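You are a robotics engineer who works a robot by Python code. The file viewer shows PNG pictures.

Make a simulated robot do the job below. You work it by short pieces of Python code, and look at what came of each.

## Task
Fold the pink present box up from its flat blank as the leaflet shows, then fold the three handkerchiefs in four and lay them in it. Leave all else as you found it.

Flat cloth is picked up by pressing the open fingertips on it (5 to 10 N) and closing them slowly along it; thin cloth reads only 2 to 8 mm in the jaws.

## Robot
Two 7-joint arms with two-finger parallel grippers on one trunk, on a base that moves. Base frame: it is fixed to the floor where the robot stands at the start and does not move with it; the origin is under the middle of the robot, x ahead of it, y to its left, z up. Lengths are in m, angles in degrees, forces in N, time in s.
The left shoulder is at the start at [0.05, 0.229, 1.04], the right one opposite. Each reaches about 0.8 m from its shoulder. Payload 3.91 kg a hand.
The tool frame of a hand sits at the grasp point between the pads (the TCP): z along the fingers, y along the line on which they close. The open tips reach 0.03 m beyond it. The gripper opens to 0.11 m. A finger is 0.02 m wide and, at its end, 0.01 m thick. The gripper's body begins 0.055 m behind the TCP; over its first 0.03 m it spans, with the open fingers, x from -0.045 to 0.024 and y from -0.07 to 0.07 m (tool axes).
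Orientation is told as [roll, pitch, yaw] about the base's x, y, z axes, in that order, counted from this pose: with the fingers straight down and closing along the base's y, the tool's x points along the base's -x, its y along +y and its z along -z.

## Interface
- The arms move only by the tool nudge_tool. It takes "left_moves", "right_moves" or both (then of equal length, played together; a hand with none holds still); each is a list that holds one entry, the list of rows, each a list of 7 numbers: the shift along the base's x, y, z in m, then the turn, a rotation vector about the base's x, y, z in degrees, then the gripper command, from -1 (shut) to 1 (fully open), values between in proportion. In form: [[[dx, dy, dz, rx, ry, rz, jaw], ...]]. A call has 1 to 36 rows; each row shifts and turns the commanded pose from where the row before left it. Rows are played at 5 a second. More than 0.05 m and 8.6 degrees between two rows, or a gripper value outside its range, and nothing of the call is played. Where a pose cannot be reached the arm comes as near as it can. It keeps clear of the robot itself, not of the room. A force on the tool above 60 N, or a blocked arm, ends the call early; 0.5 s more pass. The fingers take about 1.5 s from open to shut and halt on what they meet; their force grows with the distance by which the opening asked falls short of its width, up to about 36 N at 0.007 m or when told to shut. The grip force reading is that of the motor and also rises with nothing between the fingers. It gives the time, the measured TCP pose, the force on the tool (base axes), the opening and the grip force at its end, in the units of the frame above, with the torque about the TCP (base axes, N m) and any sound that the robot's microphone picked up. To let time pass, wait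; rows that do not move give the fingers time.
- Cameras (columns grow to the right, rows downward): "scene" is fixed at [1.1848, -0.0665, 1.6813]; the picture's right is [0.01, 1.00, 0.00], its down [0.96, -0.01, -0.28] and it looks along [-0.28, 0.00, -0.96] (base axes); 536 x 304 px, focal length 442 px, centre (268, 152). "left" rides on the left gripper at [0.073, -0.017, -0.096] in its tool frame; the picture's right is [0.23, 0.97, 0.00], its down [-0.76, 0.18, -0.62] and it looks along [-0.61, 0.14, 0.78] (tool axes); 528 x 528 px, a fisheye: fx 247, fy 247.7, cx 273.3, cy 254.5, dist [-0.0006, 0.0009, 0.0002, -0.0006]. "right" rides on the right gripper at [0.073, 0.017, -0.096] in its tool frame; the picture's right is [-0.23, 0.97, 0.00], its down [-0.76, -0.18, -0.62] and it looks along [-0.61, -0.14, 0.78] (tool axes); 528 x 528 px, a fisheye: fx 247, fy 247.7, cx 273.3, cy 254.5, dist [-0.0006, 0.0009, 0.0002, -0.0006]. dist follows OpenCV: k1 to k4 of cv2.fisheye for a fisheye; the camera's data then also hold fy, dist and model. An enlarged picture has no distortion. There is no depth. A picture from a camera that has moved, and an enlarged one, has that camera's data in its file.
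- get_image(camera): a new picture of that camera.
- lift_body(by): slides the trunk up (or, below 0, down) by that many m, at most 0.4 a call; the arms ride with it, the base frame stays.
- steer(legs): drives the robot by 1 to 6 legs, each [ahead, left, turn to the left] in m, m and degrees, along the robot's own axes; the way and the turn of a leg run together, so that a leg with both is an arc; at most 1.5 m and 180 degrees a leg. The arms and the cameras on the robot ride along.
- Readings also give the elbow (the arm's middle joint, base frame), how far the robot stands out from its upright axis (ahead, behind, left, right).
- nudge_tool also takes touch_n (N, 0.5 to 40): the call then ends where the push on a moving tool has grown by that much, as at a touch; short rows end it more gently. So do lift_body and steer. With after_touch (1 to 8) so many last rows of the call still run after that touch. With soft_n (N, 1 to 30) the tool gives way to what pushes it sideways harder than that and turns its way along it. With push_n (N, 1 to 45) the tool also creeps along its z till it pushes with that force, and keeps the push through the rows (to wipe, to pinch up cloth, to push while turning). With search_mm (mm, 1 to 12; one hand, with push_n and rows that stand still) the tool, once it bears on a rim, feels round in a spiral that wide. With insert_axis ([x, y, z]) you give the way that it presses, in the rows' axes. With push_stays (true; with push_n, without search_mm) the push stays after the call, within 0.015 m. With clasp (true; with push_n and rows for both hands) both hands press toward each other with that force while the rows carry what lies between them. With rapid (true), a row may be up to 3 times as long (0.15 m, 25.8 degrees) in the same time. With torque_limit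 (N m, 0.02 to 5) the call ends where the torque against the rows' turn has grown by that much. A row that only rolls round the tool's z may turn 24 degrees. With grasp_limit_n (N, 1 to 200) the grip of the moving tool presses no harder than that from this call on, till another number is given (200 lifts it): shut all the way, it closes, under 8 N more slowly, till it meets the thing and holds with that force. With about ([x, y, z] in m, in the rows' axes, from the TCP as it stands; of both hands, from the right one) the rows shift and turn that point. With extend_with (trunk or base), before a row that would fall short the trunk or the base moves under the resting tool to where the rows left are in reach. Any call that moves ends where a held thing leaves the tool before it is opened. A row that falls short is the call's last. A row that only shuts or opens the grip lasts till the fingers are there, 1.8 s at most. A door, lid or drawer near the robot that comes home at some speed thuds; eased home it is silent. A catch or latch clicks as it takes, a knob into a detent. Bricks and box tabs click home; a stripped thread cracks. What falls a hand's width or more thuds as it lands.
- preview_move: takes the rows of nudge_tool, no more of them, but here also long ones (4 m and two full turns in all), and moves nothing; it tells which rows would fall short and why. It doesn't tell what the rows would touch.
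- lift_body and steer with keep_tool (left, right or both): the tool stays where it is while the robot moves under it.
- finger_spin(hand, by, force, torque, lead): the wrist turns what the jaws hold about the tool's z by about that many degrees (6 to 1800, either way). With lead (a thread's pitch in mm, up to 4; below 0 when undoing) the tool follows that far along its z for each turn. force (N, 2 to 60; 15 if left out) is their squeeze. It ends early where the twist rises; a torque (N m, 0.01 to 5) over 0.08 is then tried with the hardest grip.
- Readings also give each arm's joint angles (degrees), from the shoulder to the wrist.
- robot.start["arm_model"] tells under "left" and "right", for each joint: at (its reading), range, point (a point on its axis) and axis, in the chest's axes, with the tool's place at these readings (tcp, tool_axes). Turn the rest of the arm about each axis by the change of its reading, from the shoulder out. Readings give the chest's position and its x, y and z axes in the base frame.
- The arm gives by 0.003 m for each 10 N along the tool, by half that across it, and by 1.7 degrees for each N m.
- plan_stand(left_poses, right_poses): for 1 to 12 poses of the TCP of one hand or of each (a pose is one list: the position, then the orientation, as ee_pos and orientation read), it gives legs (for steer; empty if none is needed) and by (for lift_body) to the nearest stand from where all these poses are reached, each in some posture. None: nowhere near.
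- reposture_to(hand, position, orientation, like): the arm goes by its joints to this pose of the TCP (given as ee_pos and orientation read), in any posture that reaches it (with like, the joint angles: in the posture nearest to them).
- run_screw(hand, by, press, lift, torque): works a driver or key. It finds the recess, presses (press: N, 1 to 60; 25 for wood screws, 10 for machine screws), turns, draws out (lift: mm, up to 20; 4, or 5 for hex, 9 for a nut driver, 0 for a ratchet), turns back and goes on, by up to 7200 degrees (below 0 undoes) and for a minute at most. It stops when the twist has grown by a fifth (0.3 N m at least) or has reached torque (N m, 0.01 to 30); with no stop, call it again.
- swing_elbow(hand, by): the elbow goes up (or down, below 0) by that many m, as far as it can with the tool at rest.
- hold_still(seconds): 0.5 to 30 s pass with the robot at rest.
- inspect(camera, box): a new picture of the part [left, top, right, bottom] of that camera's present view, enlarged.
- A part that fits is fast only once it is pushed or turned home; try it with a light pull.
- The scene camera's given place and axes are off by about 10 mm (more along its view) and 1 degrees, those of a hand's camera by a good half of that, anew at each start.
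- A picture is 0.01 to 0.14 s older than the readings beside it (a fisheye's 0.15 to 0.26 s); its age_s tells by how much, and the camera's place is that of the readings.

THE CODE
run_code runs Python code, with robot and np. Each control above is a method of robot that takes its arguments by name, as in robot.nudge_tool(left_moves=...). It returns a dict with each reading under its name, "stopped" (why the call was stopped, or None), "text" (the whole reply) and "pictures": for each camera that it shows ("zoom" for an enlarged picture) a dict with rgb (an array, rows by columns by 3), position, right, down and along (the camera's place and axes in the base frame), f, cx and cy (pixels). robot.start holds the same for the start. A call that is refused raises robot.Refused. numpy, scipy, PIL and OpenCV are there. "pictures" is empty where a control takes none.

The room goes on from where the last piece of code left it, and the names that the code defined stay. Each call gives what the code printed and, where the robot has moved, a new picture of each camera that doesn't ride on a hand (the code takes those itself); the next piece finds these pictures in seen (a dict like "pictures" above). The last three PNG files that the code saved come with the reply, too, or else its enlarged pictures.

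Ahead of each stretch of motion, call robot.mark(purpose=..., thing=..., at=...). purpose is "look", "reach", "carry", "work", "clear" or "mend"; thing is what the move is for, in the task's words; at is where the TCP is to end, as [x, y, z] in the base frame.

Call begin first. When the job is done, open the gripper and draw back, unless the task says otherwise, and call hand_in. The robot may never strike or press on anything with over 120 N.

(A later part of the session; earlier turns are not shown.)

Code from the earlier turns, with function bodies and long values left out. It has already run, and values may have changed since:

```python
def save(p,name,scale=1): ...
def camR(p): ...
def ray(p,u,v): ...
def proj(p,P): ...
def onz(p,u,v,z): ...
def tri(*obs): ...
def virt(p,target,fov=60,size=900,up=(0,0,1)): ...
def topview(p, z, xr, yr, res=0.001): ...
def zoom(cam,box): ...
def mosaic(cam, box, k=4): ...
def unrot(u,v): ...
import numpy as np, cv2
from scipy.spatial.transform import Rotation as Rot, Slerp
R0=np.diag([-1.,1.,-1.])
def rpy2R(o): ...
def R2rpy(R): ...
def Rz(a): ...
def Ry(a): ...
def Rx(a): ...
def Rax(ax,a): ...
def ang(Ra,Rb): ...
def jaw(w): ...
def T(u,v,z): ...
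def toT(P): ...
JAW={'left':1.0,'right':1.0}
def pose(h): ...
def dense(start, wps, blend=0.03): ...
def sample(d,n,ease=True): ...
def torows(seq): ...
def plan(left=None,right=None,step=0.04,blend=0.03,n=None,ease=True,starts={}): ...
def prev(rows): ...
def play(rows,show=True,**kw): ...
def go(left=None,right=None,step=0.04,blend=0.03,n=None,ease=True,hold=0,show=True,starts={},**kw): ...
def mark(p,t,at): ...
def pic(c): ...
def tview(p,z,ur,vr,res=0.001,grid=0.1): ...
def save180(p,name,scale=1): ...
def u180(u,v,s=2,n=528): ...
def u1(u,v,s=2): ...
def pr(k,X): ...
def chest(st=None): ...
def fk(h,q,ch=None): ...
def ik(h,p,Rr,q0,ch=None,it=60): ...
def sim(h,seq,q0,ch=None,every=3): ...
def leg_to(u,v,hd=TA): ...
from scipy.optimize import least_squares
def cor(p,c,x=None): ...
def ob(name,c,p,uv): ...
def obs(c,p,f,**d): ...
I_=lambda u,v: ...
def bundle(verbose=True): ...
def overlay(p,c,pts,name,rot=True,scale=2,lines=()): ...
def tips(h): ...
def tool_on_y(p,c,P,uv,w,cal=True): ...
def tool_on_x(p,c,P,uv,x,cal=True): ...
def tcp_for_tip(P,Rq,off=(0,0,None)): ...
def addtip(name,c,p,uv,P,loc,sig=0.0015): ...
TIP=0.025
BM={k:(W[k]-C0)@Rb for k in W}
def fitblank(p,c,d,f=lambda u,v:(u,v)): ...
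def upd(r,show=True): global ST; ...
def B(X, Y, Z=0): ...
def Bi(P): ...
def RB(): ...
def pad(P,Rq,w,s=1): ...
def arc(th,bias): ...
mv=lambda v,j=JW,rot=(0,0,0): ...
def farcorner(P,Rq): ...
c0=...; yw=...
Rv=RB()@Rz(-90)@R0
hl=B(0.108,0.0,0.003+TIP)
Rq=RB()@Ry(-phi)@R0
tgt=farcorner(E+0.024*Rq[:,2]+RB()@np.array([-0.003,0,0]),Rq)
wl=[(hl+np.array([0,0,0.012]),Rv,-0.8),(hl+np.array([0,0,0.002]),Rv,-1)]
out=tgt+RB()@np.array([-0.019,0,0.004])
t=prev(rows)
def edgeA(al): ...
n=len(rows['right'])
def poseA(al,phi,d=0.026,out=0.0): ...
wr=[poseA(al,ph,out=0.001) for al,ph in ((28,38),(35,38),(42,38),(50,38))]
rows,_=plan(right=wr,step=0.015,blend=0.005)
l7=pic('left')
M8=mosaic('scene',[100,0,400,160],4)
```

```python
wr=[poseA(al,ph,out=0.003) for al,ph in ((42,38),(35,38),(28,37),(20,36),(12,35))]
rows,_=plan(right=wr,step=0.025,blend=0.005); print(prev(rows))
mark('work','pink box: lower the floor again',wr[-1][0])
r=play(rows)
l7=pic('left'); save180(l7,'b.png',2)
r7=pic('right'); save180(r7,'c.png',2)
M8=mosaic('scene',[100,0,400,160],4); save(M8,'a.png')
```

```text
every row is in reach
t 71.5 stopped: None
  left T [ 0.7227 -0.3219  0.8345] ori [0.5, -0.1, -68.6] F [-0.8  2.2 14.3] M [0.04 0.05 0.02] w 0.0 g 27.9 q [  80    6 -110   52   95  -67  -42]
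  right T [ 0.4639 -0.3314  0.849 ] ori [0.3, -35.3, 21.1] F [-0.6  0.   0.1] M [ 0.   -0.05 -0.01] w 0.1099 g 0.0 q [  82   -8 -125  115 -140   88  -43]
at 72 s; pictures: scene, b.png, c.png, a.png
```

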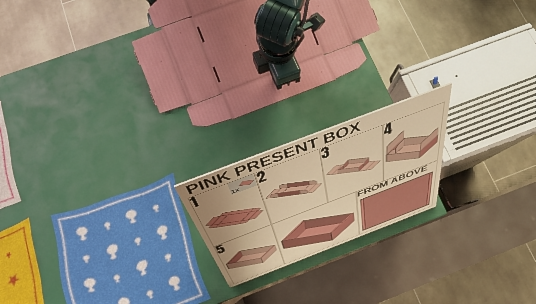

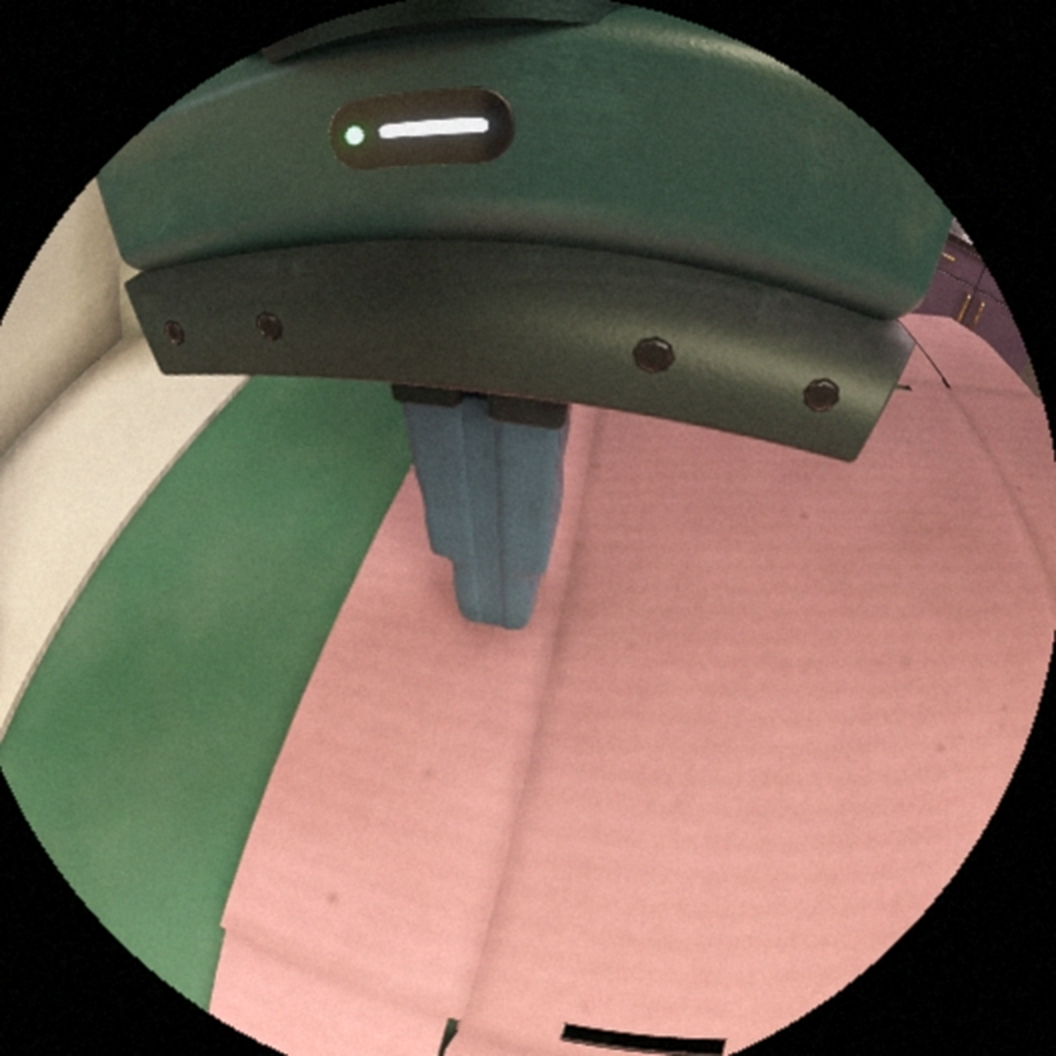

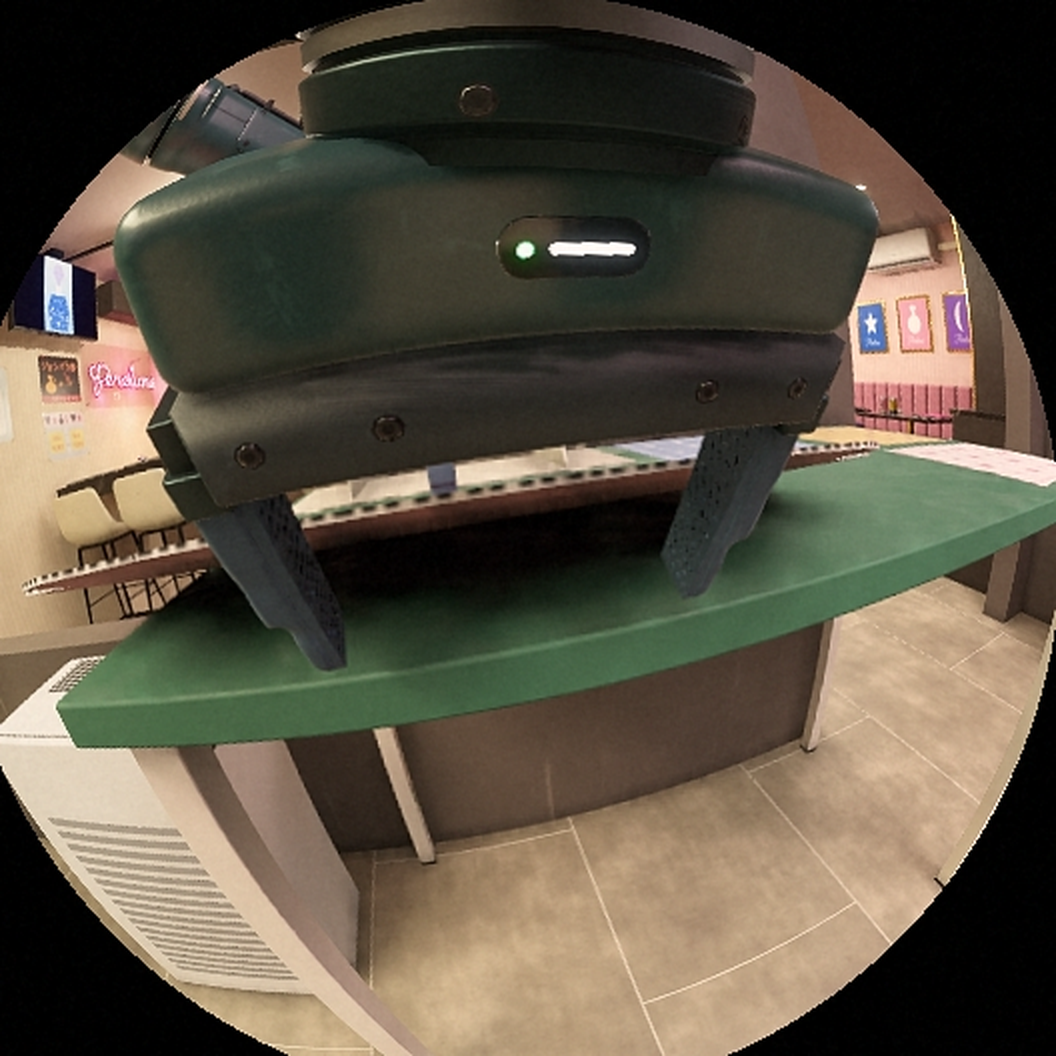

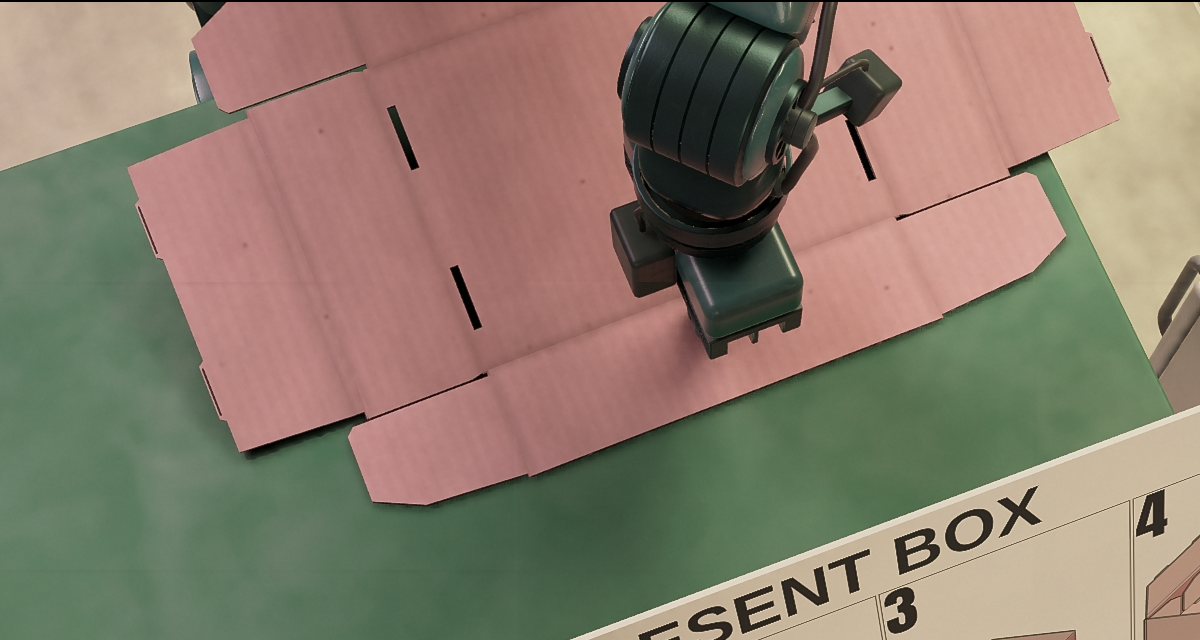

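```python
# floor angle from the scene picture
from scipy.optimize import minimize_scalar
q=cor(M8,'scene')
def fl(al,k): a=np.radians(al); s=0.0855-BM[k][0]; return B(0.0855-s*np.cos(a),BM[k][1],0.003+s*np.sin(a))
d=dict(eL1=(128,167),slot1=(391,107),slot1b=(414,168),fA=(366,67),earA=(192,40))
print('floor angle',minimize_scalar(lambda al:sum(np.sum((proj(q,fl(al,k))-uv)**2) for k,uv in d.items()),bounds=(0,50),method='bounded').x)
pl,Rl=pose('left')
Rq=RB()@Ry(-32)@R0; tgt=farcorner(B(-0.149,-0.005,0)+0.022*Rq[:,2],Rq)
wr=[poseA(5,33,out=0.004),(tgt,Rq,1),(tgt,Rq,1)]
hl=B(0.018,0.0,0.003+TIP); JH=jaw(0.05)
rows,_=plan(right=wr[:2],step=0.02,blend=0.005)
mark('work','pink box: lower the floor again',tgt)
r=play(rows,show=False)
wl=[(pl+np.array([0,0,0.028]),Rv,-1),(hl+RB()@np.array([0.02,0,0.022]),Rv,JH),(hl+np.array([0,0,0.002]),Rv,JH)]
mark('reach','pink box: hold the floor down',hl)
r=go(left=wl,step=0.018,blend=0.015)
M9=mosaic('scene',[100,0,400,160],4); save(M9,'a.png')
l7=pic('left'); save180(l7,'b.png',2)
r7=pic('right'); save180(r7,'c.png',2)
```

```text
floor angle 10.87784757787988
t 75.2 stopped: None
  left T [ 0.6336 -0.3226  0.8345] ori [0.3, 0.0, -69.0] F [2.4 1.3 9. ] M [-0.06 -0.13  0.01] w 0.0506 g 0.9 q [  84   15 -116   81   88  -62  -21]
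  right T [ 0.4569 -0.3306  0.8048] ori [0.0, -32.0, 21.2] F [-0.8  0.1  0.1] M [-0.01 -0.07 -0.01] w 0.1099 g 0.0 q [  77   -9 -129  109 -142   83  -43]
at 75 s; pictures: scene, a.png, b.png, c.png
```

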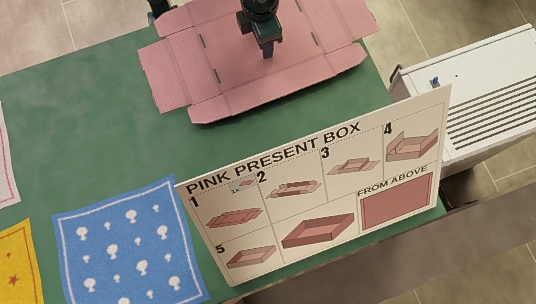

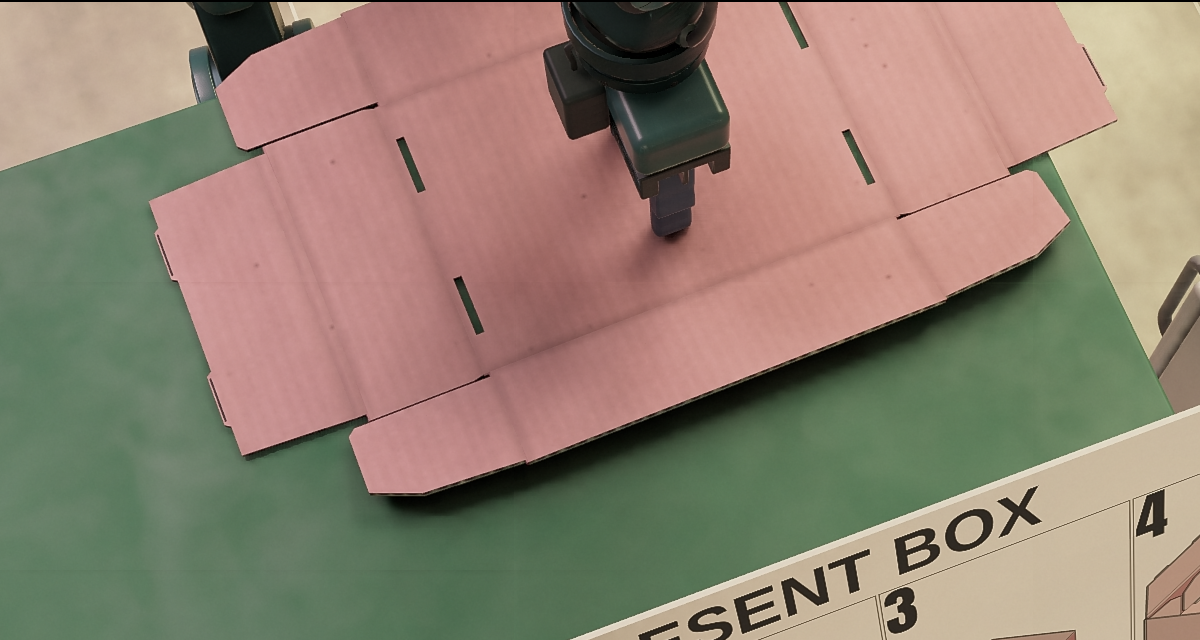

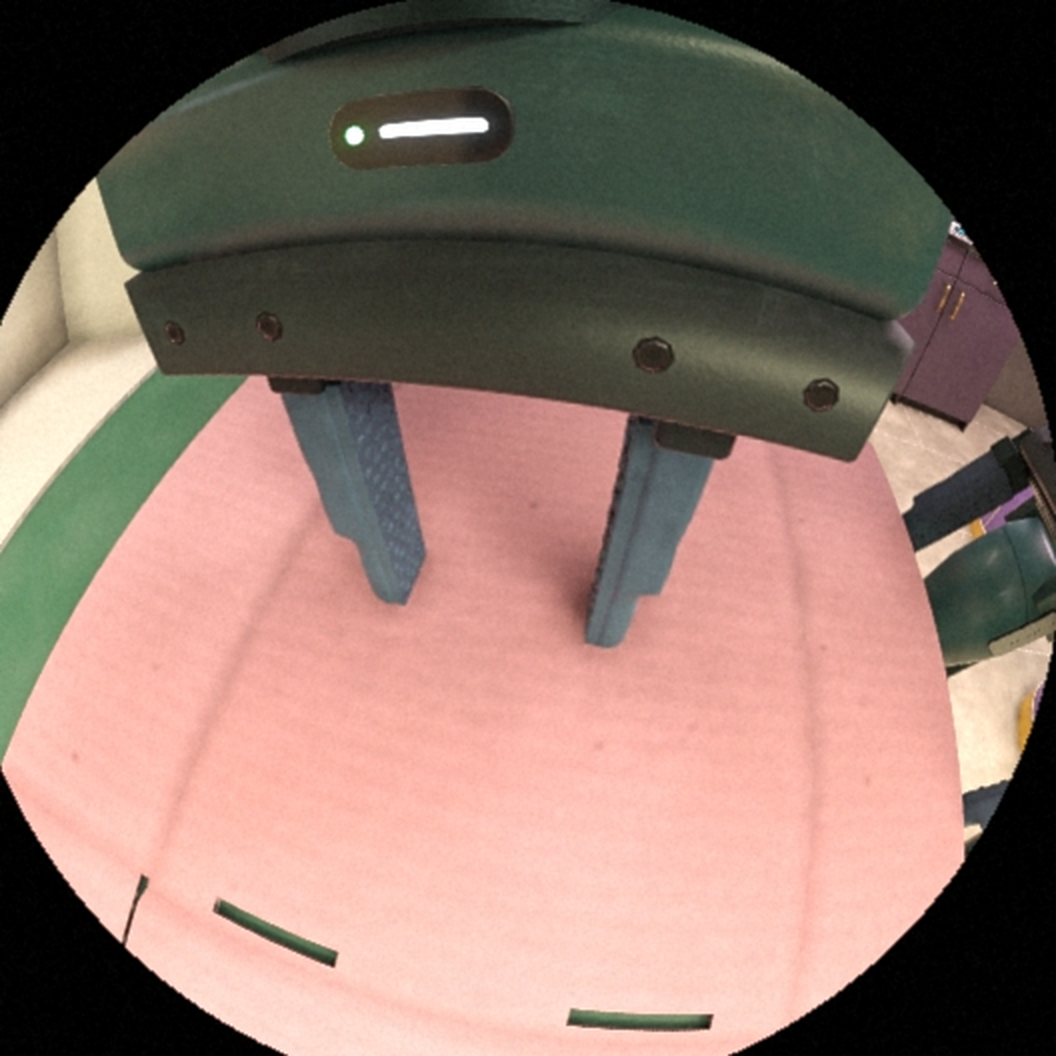

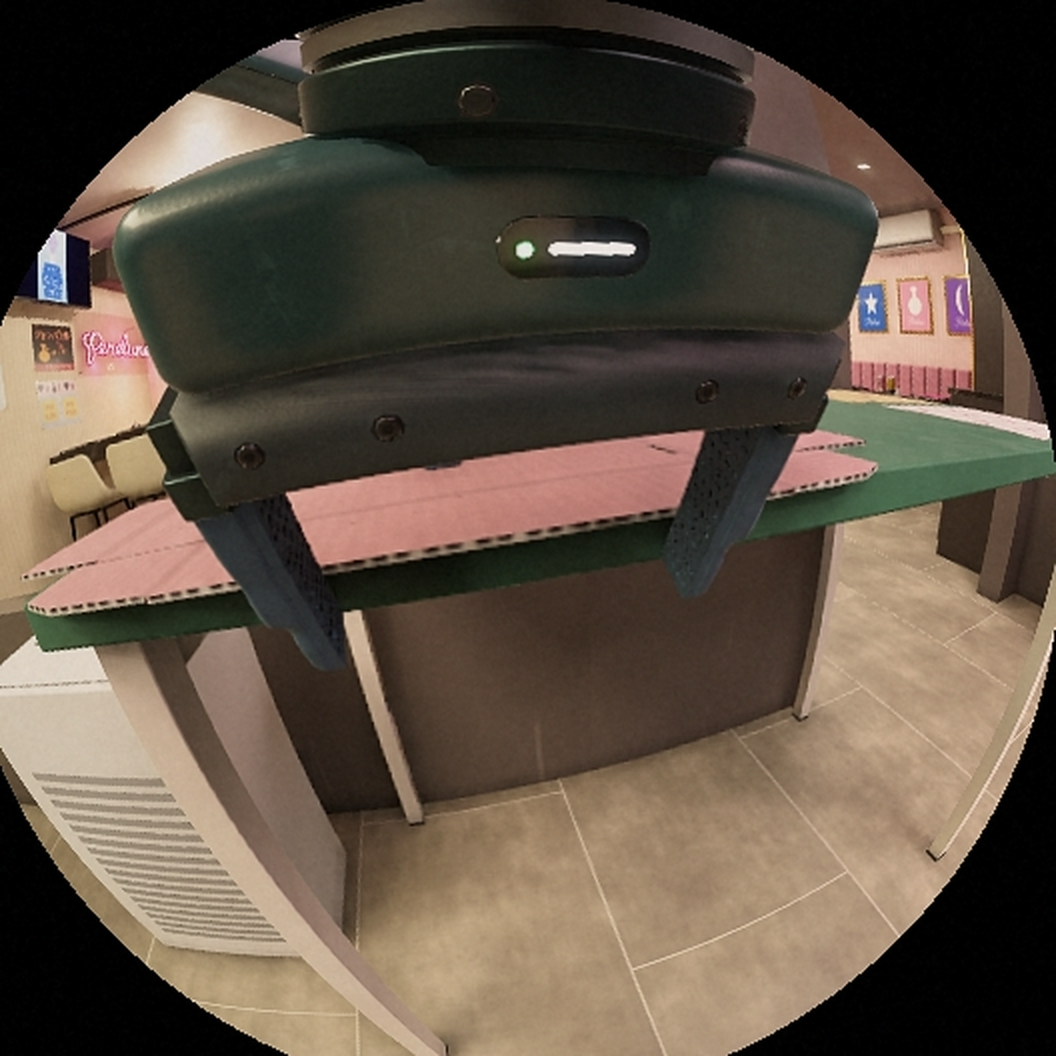

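```python
TH=0.003; HX=0.0855; HY=0.1165; EY=0.1154; LO=0.0635; LS=0.007; LI=0.0607
ANG=dict(A=0,B=15,AL=0,AR=0,BL=0,BR=0,L=0,Ls=0,Li=0,R=0,Rs=0,Ri=0)
def wallpt(W,s,Y,off=0.0,A=None):
    # s from the crease along the wall, off towards the outer (under) face from mid plane
    A=A or ANG; sg=1 if W=='B' else -1; t=np.radians(A[W])
    return np.array([sg*(HX+s*np.cos(t)+off*np.sin(t)),Y,TH/2+s*np.sin(t)-off*np.cos(t)])
def earpt(E,s,e,off=0.0,A=None):
    A=A or ANG; sy=1 if E[1]=='L' else -1; t=np.radians(A[E])
    return wallpt(E[0],s,sy*(EY+e*np.cos(t)+off*np.sin(t)),-e*np.sin(t)+off*np.cos(t),A)
def endpt(E,X,s,off=0.0,A=None):
    A=A or ANG; sy=1 if E=='L' else -1; y=HY; z=TH/2; t=0
    for k,l in((E,LO),(E+'s',LS),(E+'i',9)):
        t+=np.radians(A[k]); d=min(s,l); y+=d*np.cos(t); z+=d*np.sin(t); s-=d
        if s<=1e-9: break
    return np.array([X,sy*(y+off*np.sin(t)),z-off*np.cos(t)])
EAR=[(0.0025,0),(0.0015,0.0746),(0.0055,0.0786),(0.0428,0.0786),(0.0553,0.054),(0.0585,0)]
def outline(A=None,off=-TH/2):
    L=[]
    def poly(P,close=True):
        for a,b in zip(P,P[1:]+(P[:1] if close else [])): L.append((B(*a),B(*b)))
    poly([(HX*a,HY*b,TH) for a,b in((1,1),(1,-1),(-1,-1),(-1,1))])
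    for W in'AB':
        poly([wallpt(W,s,Y,off,A) for s,Y in((0,EY),(0.0605,EY),(0.0605,-EY),(0,-EY))],False)
        for E in'LR': poly([earpt(W+E,s,e,off,A) for s,e in EAR],False)
    for E in'LR':
        poly([endpt(E,X,s,off,A) for X,s in((0.085,0),(0.085,LO),(-0.085,LO),(-0.085,0))],False)
        poly([endpt(E,X,s,off,A) for X,s in((0.081,LO+LS),(0.0776,LO+LS+LI),(-0.0776,LO+LS+LI),(-0.081,LO+LS))])
    return L
def fitm(obs,free,pose_free=False,show=True):
    # obs: (picture, camera, function A->blank point, uv)
    global c0,yw
    x0=[ANG[k] for k in free]+([c0[0]*1000,c0[1]*1000,yw] if pose_free else []); sv=(c0.copy(),yw)
    def res(x):
        global c0,yw
        A=dict(ANG); A.update(zip(free,x))
        if pose_free: c0=np.array(x[-3:-1])/1000; yw=x[-1]
        r=[]
        for p,c,f,uv in obs:
            q=cor(p,c); d=B(*f(A))-q['position']; r+=list(camR(q)@np.cross(ray(q,*uv),d)*1000)[:2]
        return np.array(r)
    s=least_squares(res,x0); res(s.x); ANG.update(zip(free,map(float,s.x)))
    if show: print({k:round(ANG[k],1) for k in free},c0,round(yw,2),'res',np.linalg.norm(s.fun.reshape(-1,2),axis=1).round(1))
fp=lambda k:(lambda A:np.array([*BM[k][:2],TH]))
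fitm([(M9,'scene',fp('slot1'),(400,138)),(M9,'scene',fp('slot1b'),(421,191)),(M9,'scene',fp('slot4b'),(871,183)),(M9,'scene',fp('eR2'),(1116,121)),(M9,'scene',fp('eL2'),(243,455)),(M9,'scene',fp('eL1'),(149,202)),
 (M9,'scene',lambda A:wallpt('B',0.0605,EY,-TH/2,A),(946,298)),(M9,'scene',lambda A:wallpt('B',0.0605,-EY,-TH/2,A),(526,462))],['B'],True)
overlay(M9,'scene',[],'a.png',rot=False,scale=1,lines=outline())
CMD={h:pose(h) for h in('left','right')}; CMD['left']=(CMD['left'][0]+np.array([-0.0005,0,-0.005]),Rv)
def plan(left=None,right=None,step=0.04,blend=0.03,n=None,ease=True,starts={}):
    D={h:dense(starts.get(h,(*CMD[h],JAW[h])),w,blend) for h,w in(('left',left),('right',right)) if w}
    if n is None:
        n=max(1,int(np.ceil(max(d[0][-1] for d in D.values())/step)))
        if ease and n>=3: n+=2
    while True:
        seqs={h:sample(d,n,ease) for h,d in D.items()}; rows={h:torows(s) for h,s in seqs.items()}
        if all(np.linalg.norm(r[:3])<0.0495 and np.linalg.norm(r[3:6])<8.5 for rr in rows.values() for r in rr): break
        n+=1
    return rows,seqs
def sync(*hs):
    for h in hs or('left','right'): CMD[h]=pose(h)
def play(rows,show=True,**kw):
    n=len(next(iter(rows.values()))); r=None
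    k=int(np.ceil(n/36)); m=int(np.ceil(n/k))
    for i in range(0,n,m):
        r=robot.nudge_tool(**{h+'_moves':[rr[i:i+m]] for h,rr in rows.items()},**kw)
        for h,rr in rows.items():
            JAW[h]=rr[i:i+m][-1][6]; p,Rq=CMD[h]
            for x in rr[i:i+m]: p=p+np.array(x[:3]); Rq=Rot.from_rotvec(np.radians(x[3:6])).as_matrix()@Rq
            CMD[h]=(p,Rq)
        upd(r,show and (i+m>=n or bool(r['stopped'])))
        if r['stopped'] or 'push_n' in kw: sync(); break
    if show: print('  cmd-meas mm',{h:(toT(CMD[h][0]-pose(h)[0])*1000).round(1).tolist() for h in CMD})
    return r
```

```text
{'B': 15.9} [ 0.6191 -0.3232] 1.58 res [0.5 0.4 0.3 0.2 0.2 0.2 0.3 0.1]
at 75 s; pictures: a.png
```

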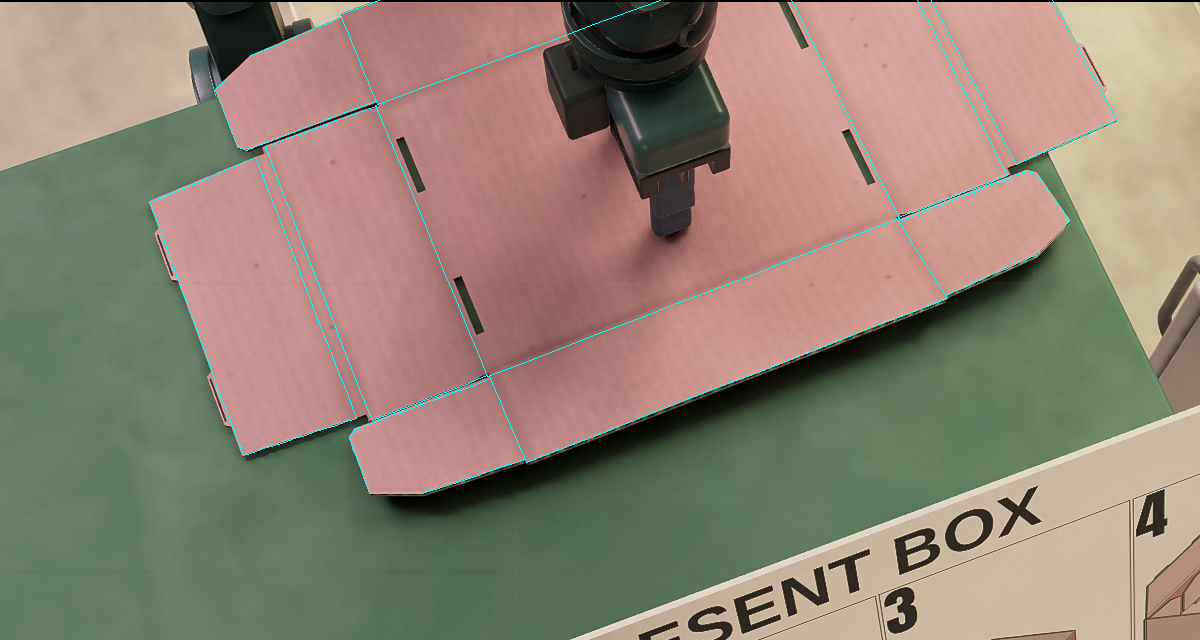

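```python
def poseWA(th,phi,d=0.019,Y=-0.003):
    Rq=RB()@Ry(-phi)@R0; A=dict(ANG,A=th)
    if th<=90-phi: P=B(*wallpt('A',0.0605,Y,TH/2,A))+d*Rq[:,2]
    else: P=B(*wallpt('A',0.0605-d,Y,TH/2,A))
    return (farcorner(P,Rq),Rq,1)
wr=[poseWA(th,32+min(th,90)/9,0.021-min(th,50)*0.00006) for th in (0,5,12,20,30,40,50,60,70,80,90)]
rows,_=plan(right=wr,step=0.008,blend=0.003); n=len(rows['right']); print(n,prev(rows))
rows['left']=[mv([0,0,-0.002],JH)]*2+[mv([0,0,0],JH)]*(n-2)
mark('work','pink box: near long wall up',wr[-1][0])
r=play(rows)
l7=pic('left'); ANG['A']=90; overlay(l7,'left',[],'b.png',lines=outline())
r7=pic('right'); overlay(r7,'right',[],'c.png',lines=outline())
```

```text
14 every row is in reach
t 78.5 stopped: None
  left T [ 0.634  -0.3228  0.8344] ori [0.4, 0.0, -68.8] F [ 3.4  1.8 15.5] M [ 0.   -0.09  0.07] w 0.0499 g 0.1 q [  84   15 -115   81   88  -63  -21]
  right T [ 0.5046 -0.3289  0.8634] ori [-0.3, -41.3, 22.2] F [-6.3  0.1  0.2] M [-0.04  0.03 -0.01] w 0.1099 g 0.1 q [  85   -7 -126  112 -143   87  -46]
  cmd-meas mm {'left': [-0.8, 0.4, -8.9], 'right': [3.5, -0.4, -0.0]}
at 78 s; pictures: scene, b.png, c.png
```

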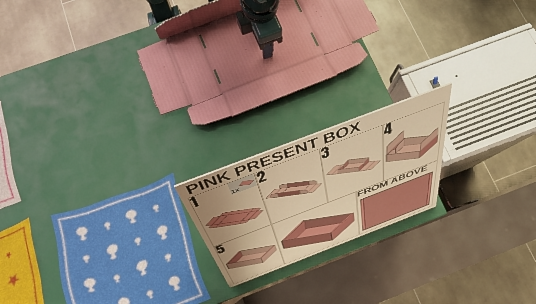

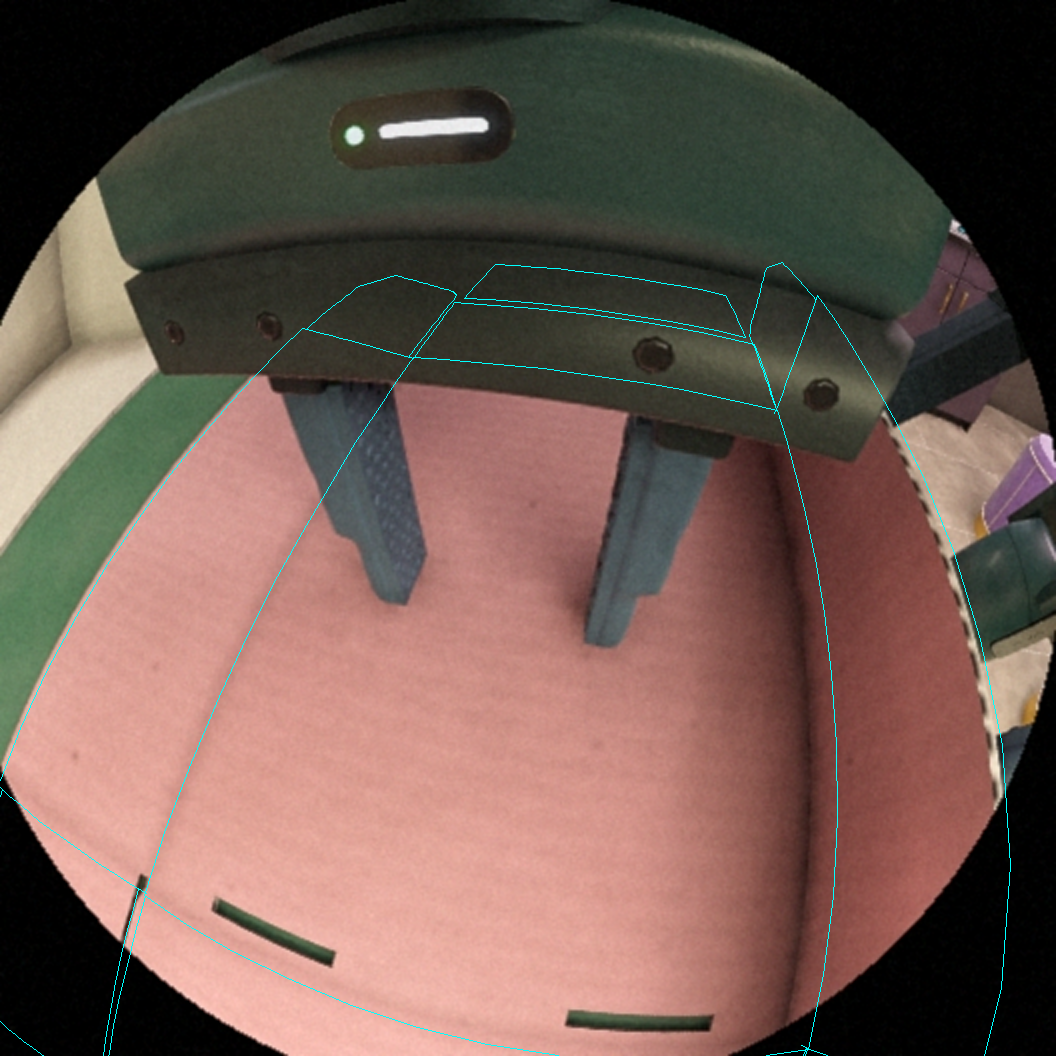

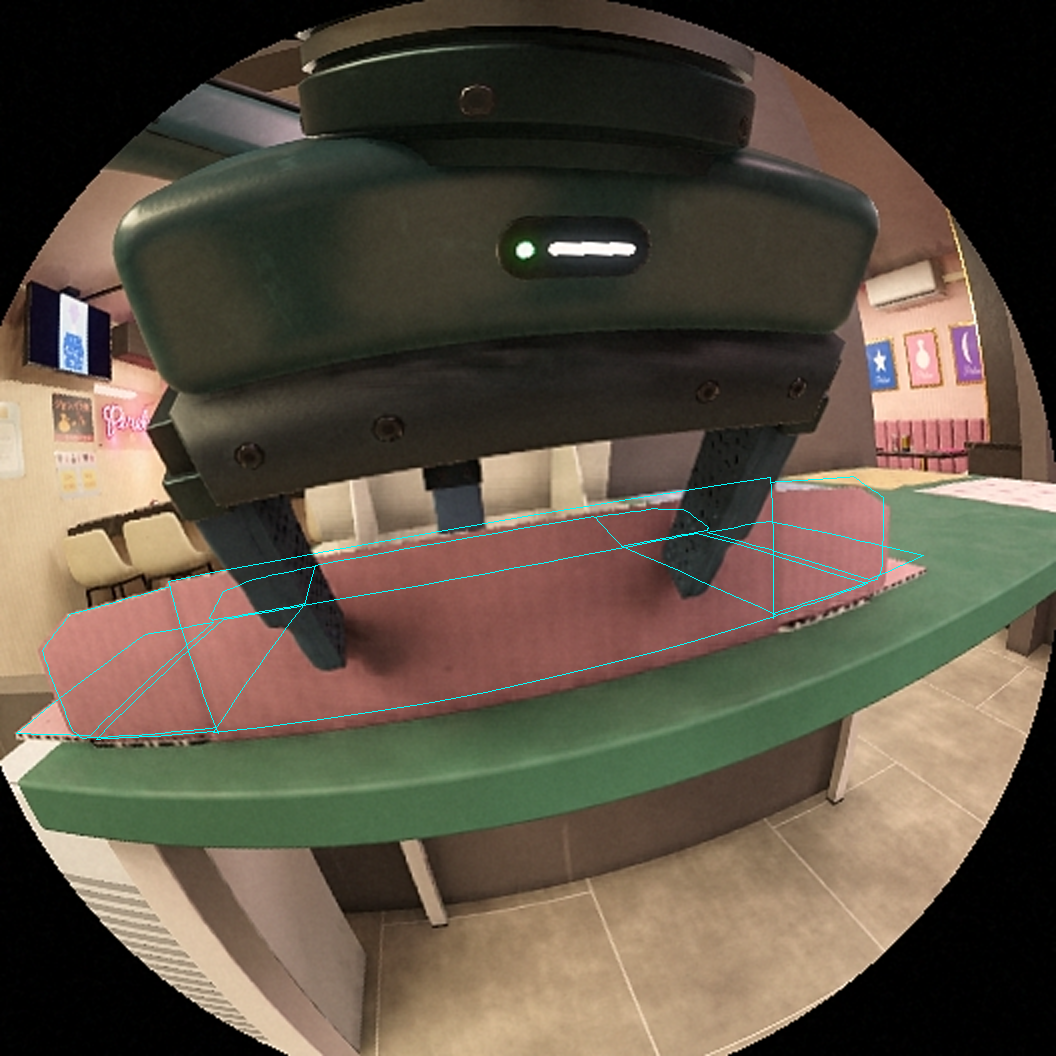

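```python
wr=[poseWA(th,42,0.018) for th in (100,110,120,128)]
rows,_=plan(right=wr,step=0.007,blend=0.003); print(prev(rows))
mark('work','pink box: near long wall up',wr[-1][0])
r=play(rows)
M10=mosaic('scene',[130,0,330,130],6); ANG['A']=120; save(M10,'a.png')
l7=pic('left'); overlay(l7,'left',[],'b.png',lines=outline())
```

```text
every row is in reach
t 80.1 stopped: None
  left T [ 0.634  -0.3228  0.8344] ori [0.4, 0.0, -68.8] F [ 3.9  1.6 15.4] M [-0.01 -0.05  0.06] w 0.0499 g 0.0 q [  84   15 -115   81   88  -63  -21]
  right T [ 0.5311 -0.3278  0.8563] ori [0.0, -41.7, 22.4] F [-6.2  0.8  1.4] M [ 0.09 -0.02  0.23] w 0.1099 g 0.0 q [  86   -6 -127  108 -144   83  -48]
  cmd-meas mm {'left': [-0.8, 0.4, -8.9], 'right': [3.5, -0.7, -1.0]}
at 80 s; pictures: scene, a.png, b.png
```

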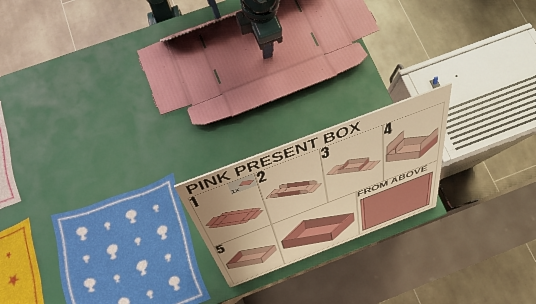

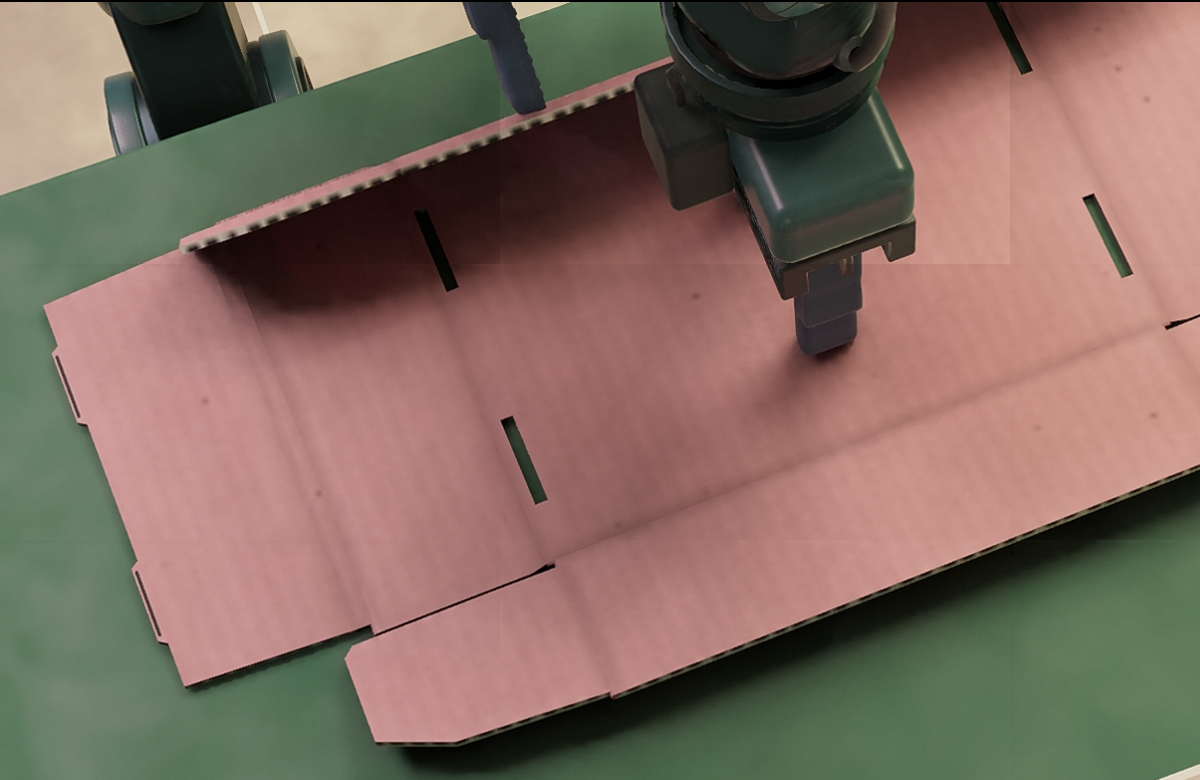

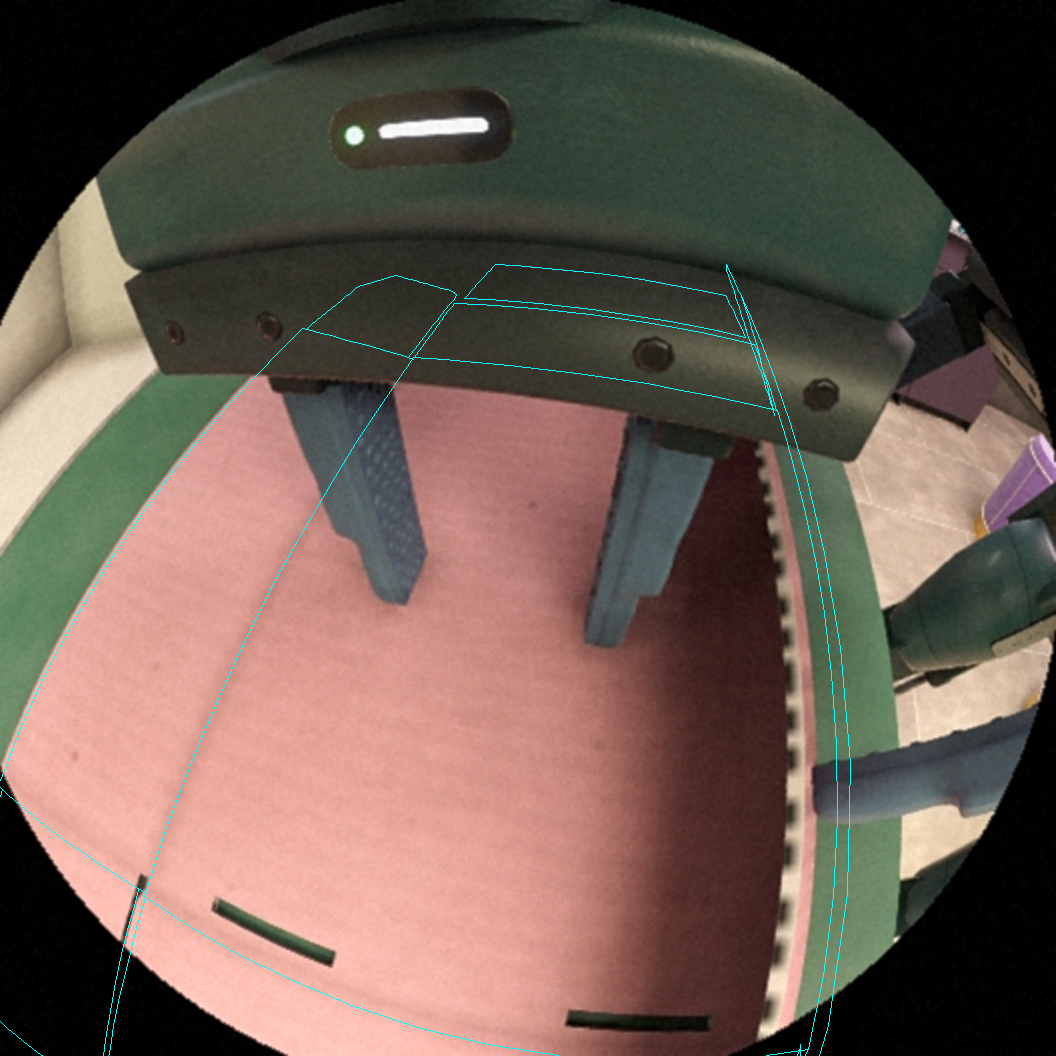

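```python
p1=poseWA(105,42,0.016); p2=poseWA(84,40,0.014); Rh=RB()@Ry(-25)@R0
p3=(farcorner(B(-0.100,-0.02,0.085),Rh),Rh,1)
mark('clear','pink box: near long wall',p3[0])
r=go(right=[p1,p2,p3],step=0.018,blend=0.01)
M10=mosaic('scene',[130,0,390,130],5); save(M10,'a.png')
l7=pic('left'); ANG['A']=93; overlay(l7,'left',[],'b.png',lines=outline())
r7=pic('right'); overlay(r7,'right',[],'c.png',lines=outline())
```

```text
t 82.4 stopped: None
  left T [ 0.634  -0.3228  0.8344] ori [0.4, 0.0, -68.8] F [ 2.7  2.7 16.5] M [-0.01 -0.09  0.06] w 0.0499 g 0.1 q [  84   15 -115   81   88  -63  -21]
  right T [ 0.4998 -0.3468  0.9111] ori [0.0, -24.8, 22.1] F [-0.5 -0.3  0.2] M [ 0.03 -0.05  0.  ] w 0.1099 g 0.1 q [  92    4 -115  118 -123   79  -59]
  cmd-meas mm {'left': [-0.8, 0.4, -8.9], 'right': [0.3, 0.2, -0.2]}
at 82 s; pictures: scene, a.png, b.png, c.png
```

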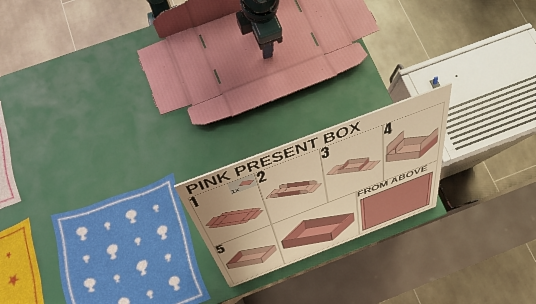

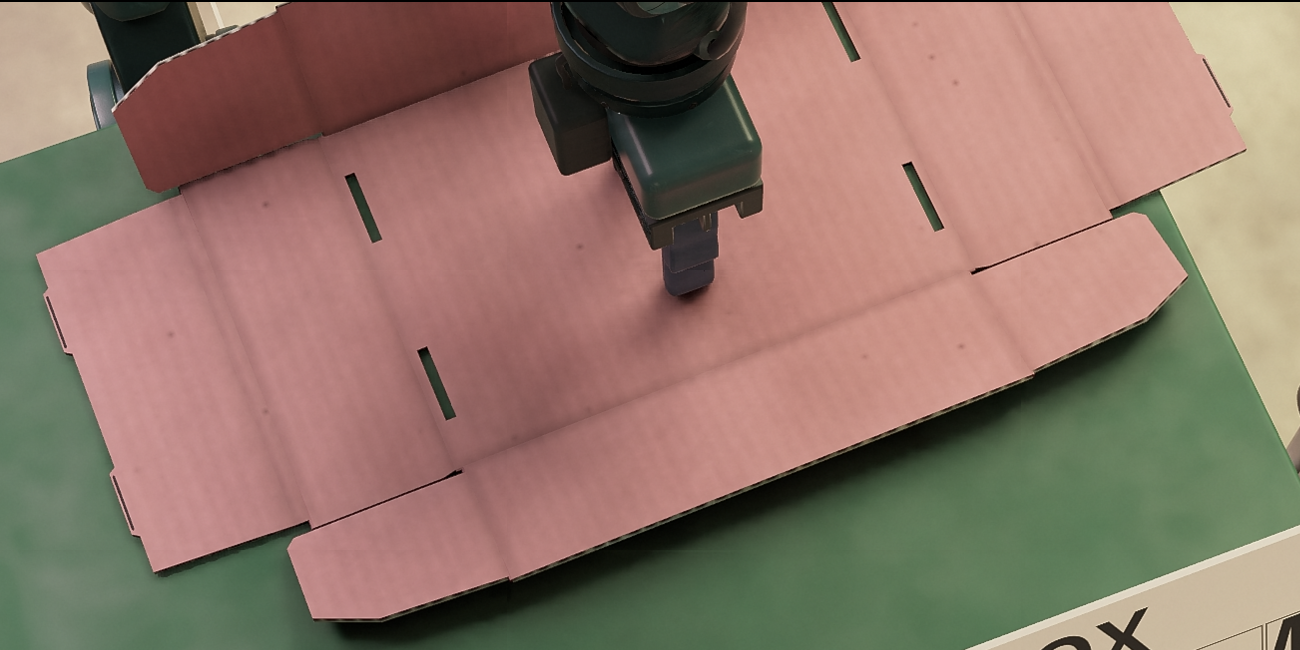

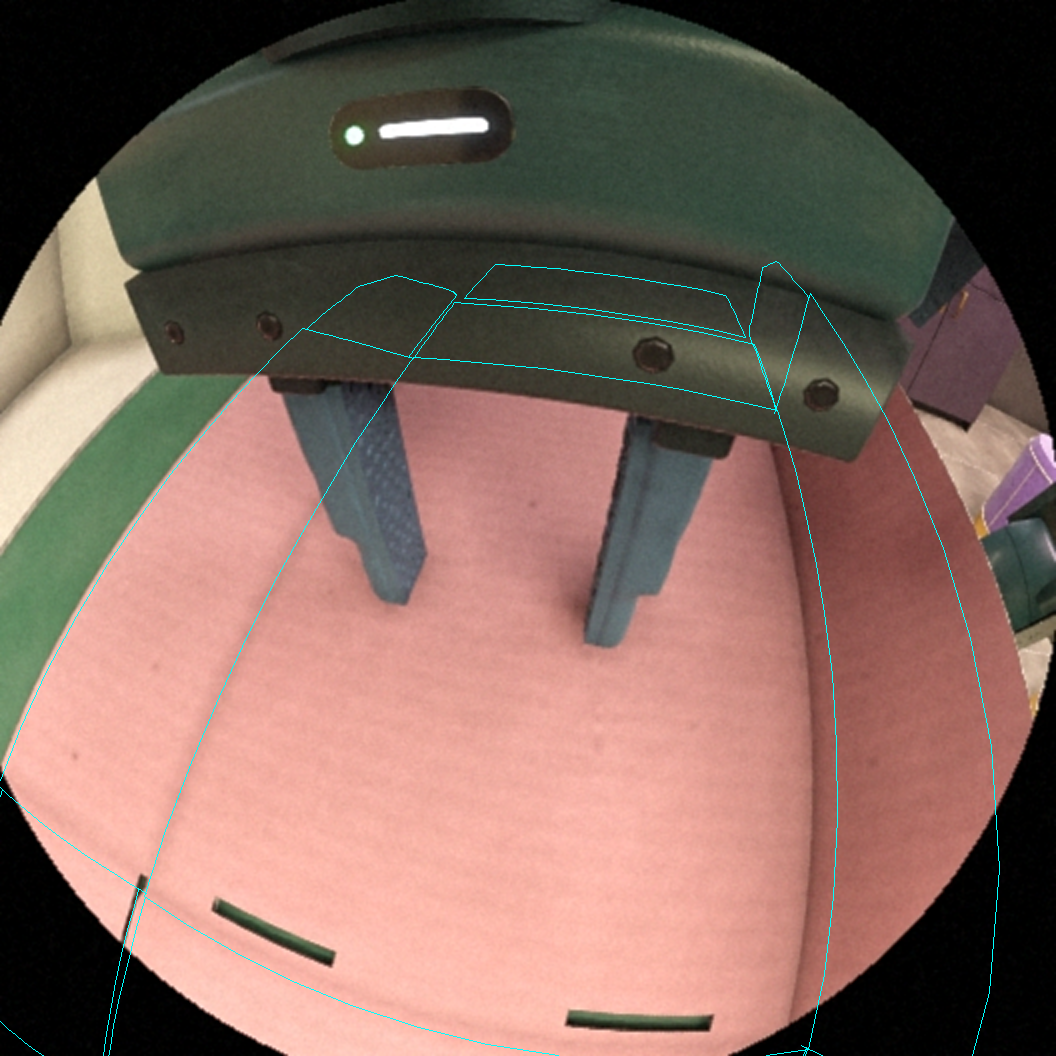

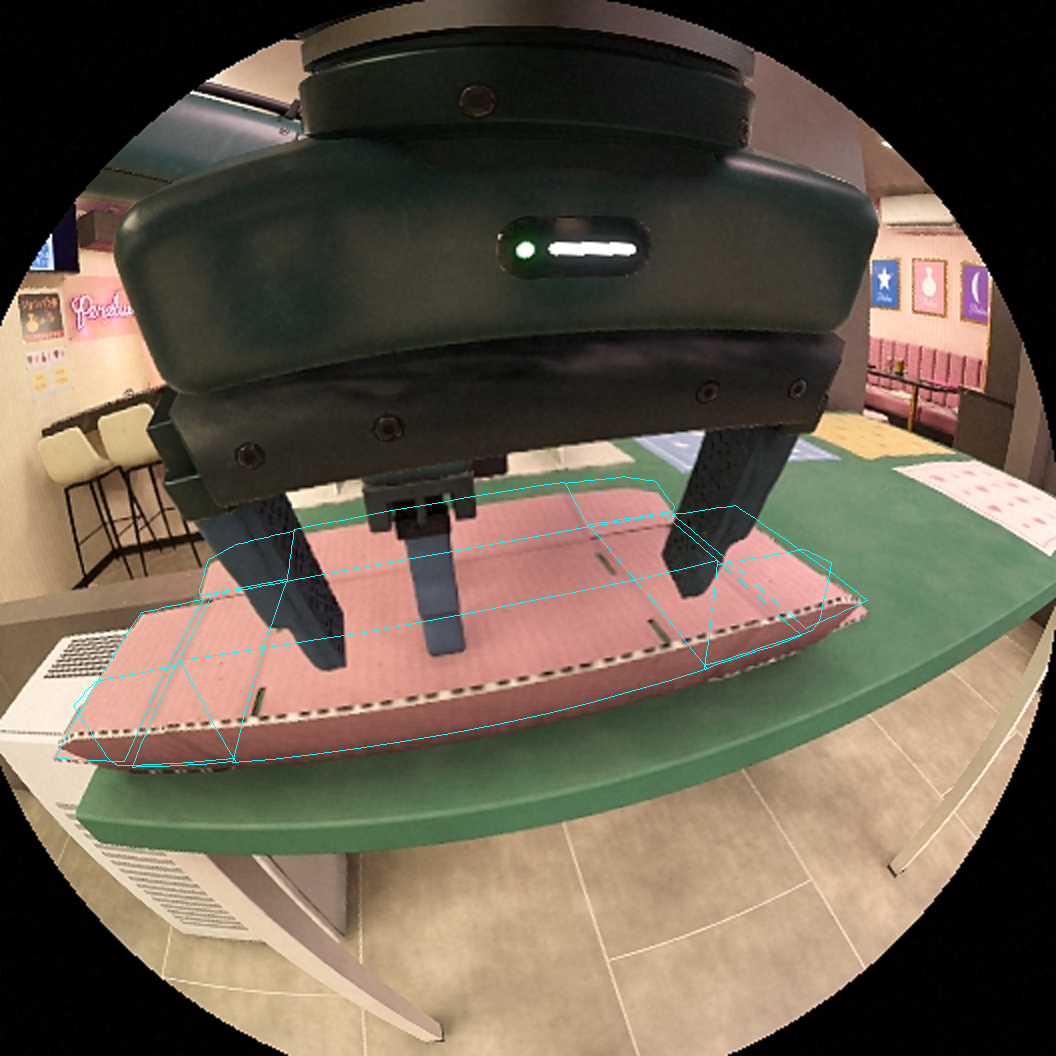

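```python
ANG['A']=65
o=-TH/2
fitm([(M10,'scene',fp('slot1'),(350,174)),(M10,'scene',fp('slot1b'),(377,241)),(M10,'scene',fp('slot4b'),(938,230)),(M10,'scene',fp('eR2'),(1246,151)),(M10,'scene',fp('eL2'),(154,571)),(M10,'scene',fp('eL1'),(37,255)),
 (M10,'scene',lambda A:wallpt('B',0.0605,EY,o,A),(1033,373)),(M10,'scene',lambda A:wallpt('B',0.0605,-EY,o,A),(509,578)),
 (M10,'scene',lambda A:earpt('AR',0.0428,0.0786,o,A),(113,113)),(M10,'scene',lambda A:earpt('AR',0.0553,0.054,o,A),(158,67)),(M10,'scene',lambda A:wallpt('A',0.0605,-EY,o,A),(276,8))],['A','B'],True)
overlay(M10,'scene',[],'a.png',rot=False,scale=1,lines=outline())
overlay(r7,'right',[],'c.png',lines=outline())
```

```text
{'A': 61.3, 'B': 16.3} [ 0.6198 -0.3233] 1.69 res [0.4 0.2 0.3 0.3 0.1 0.1 0.4 0.3 0.1 0.5 0.6]
at 82 s; pictures: a.png, c.png
```

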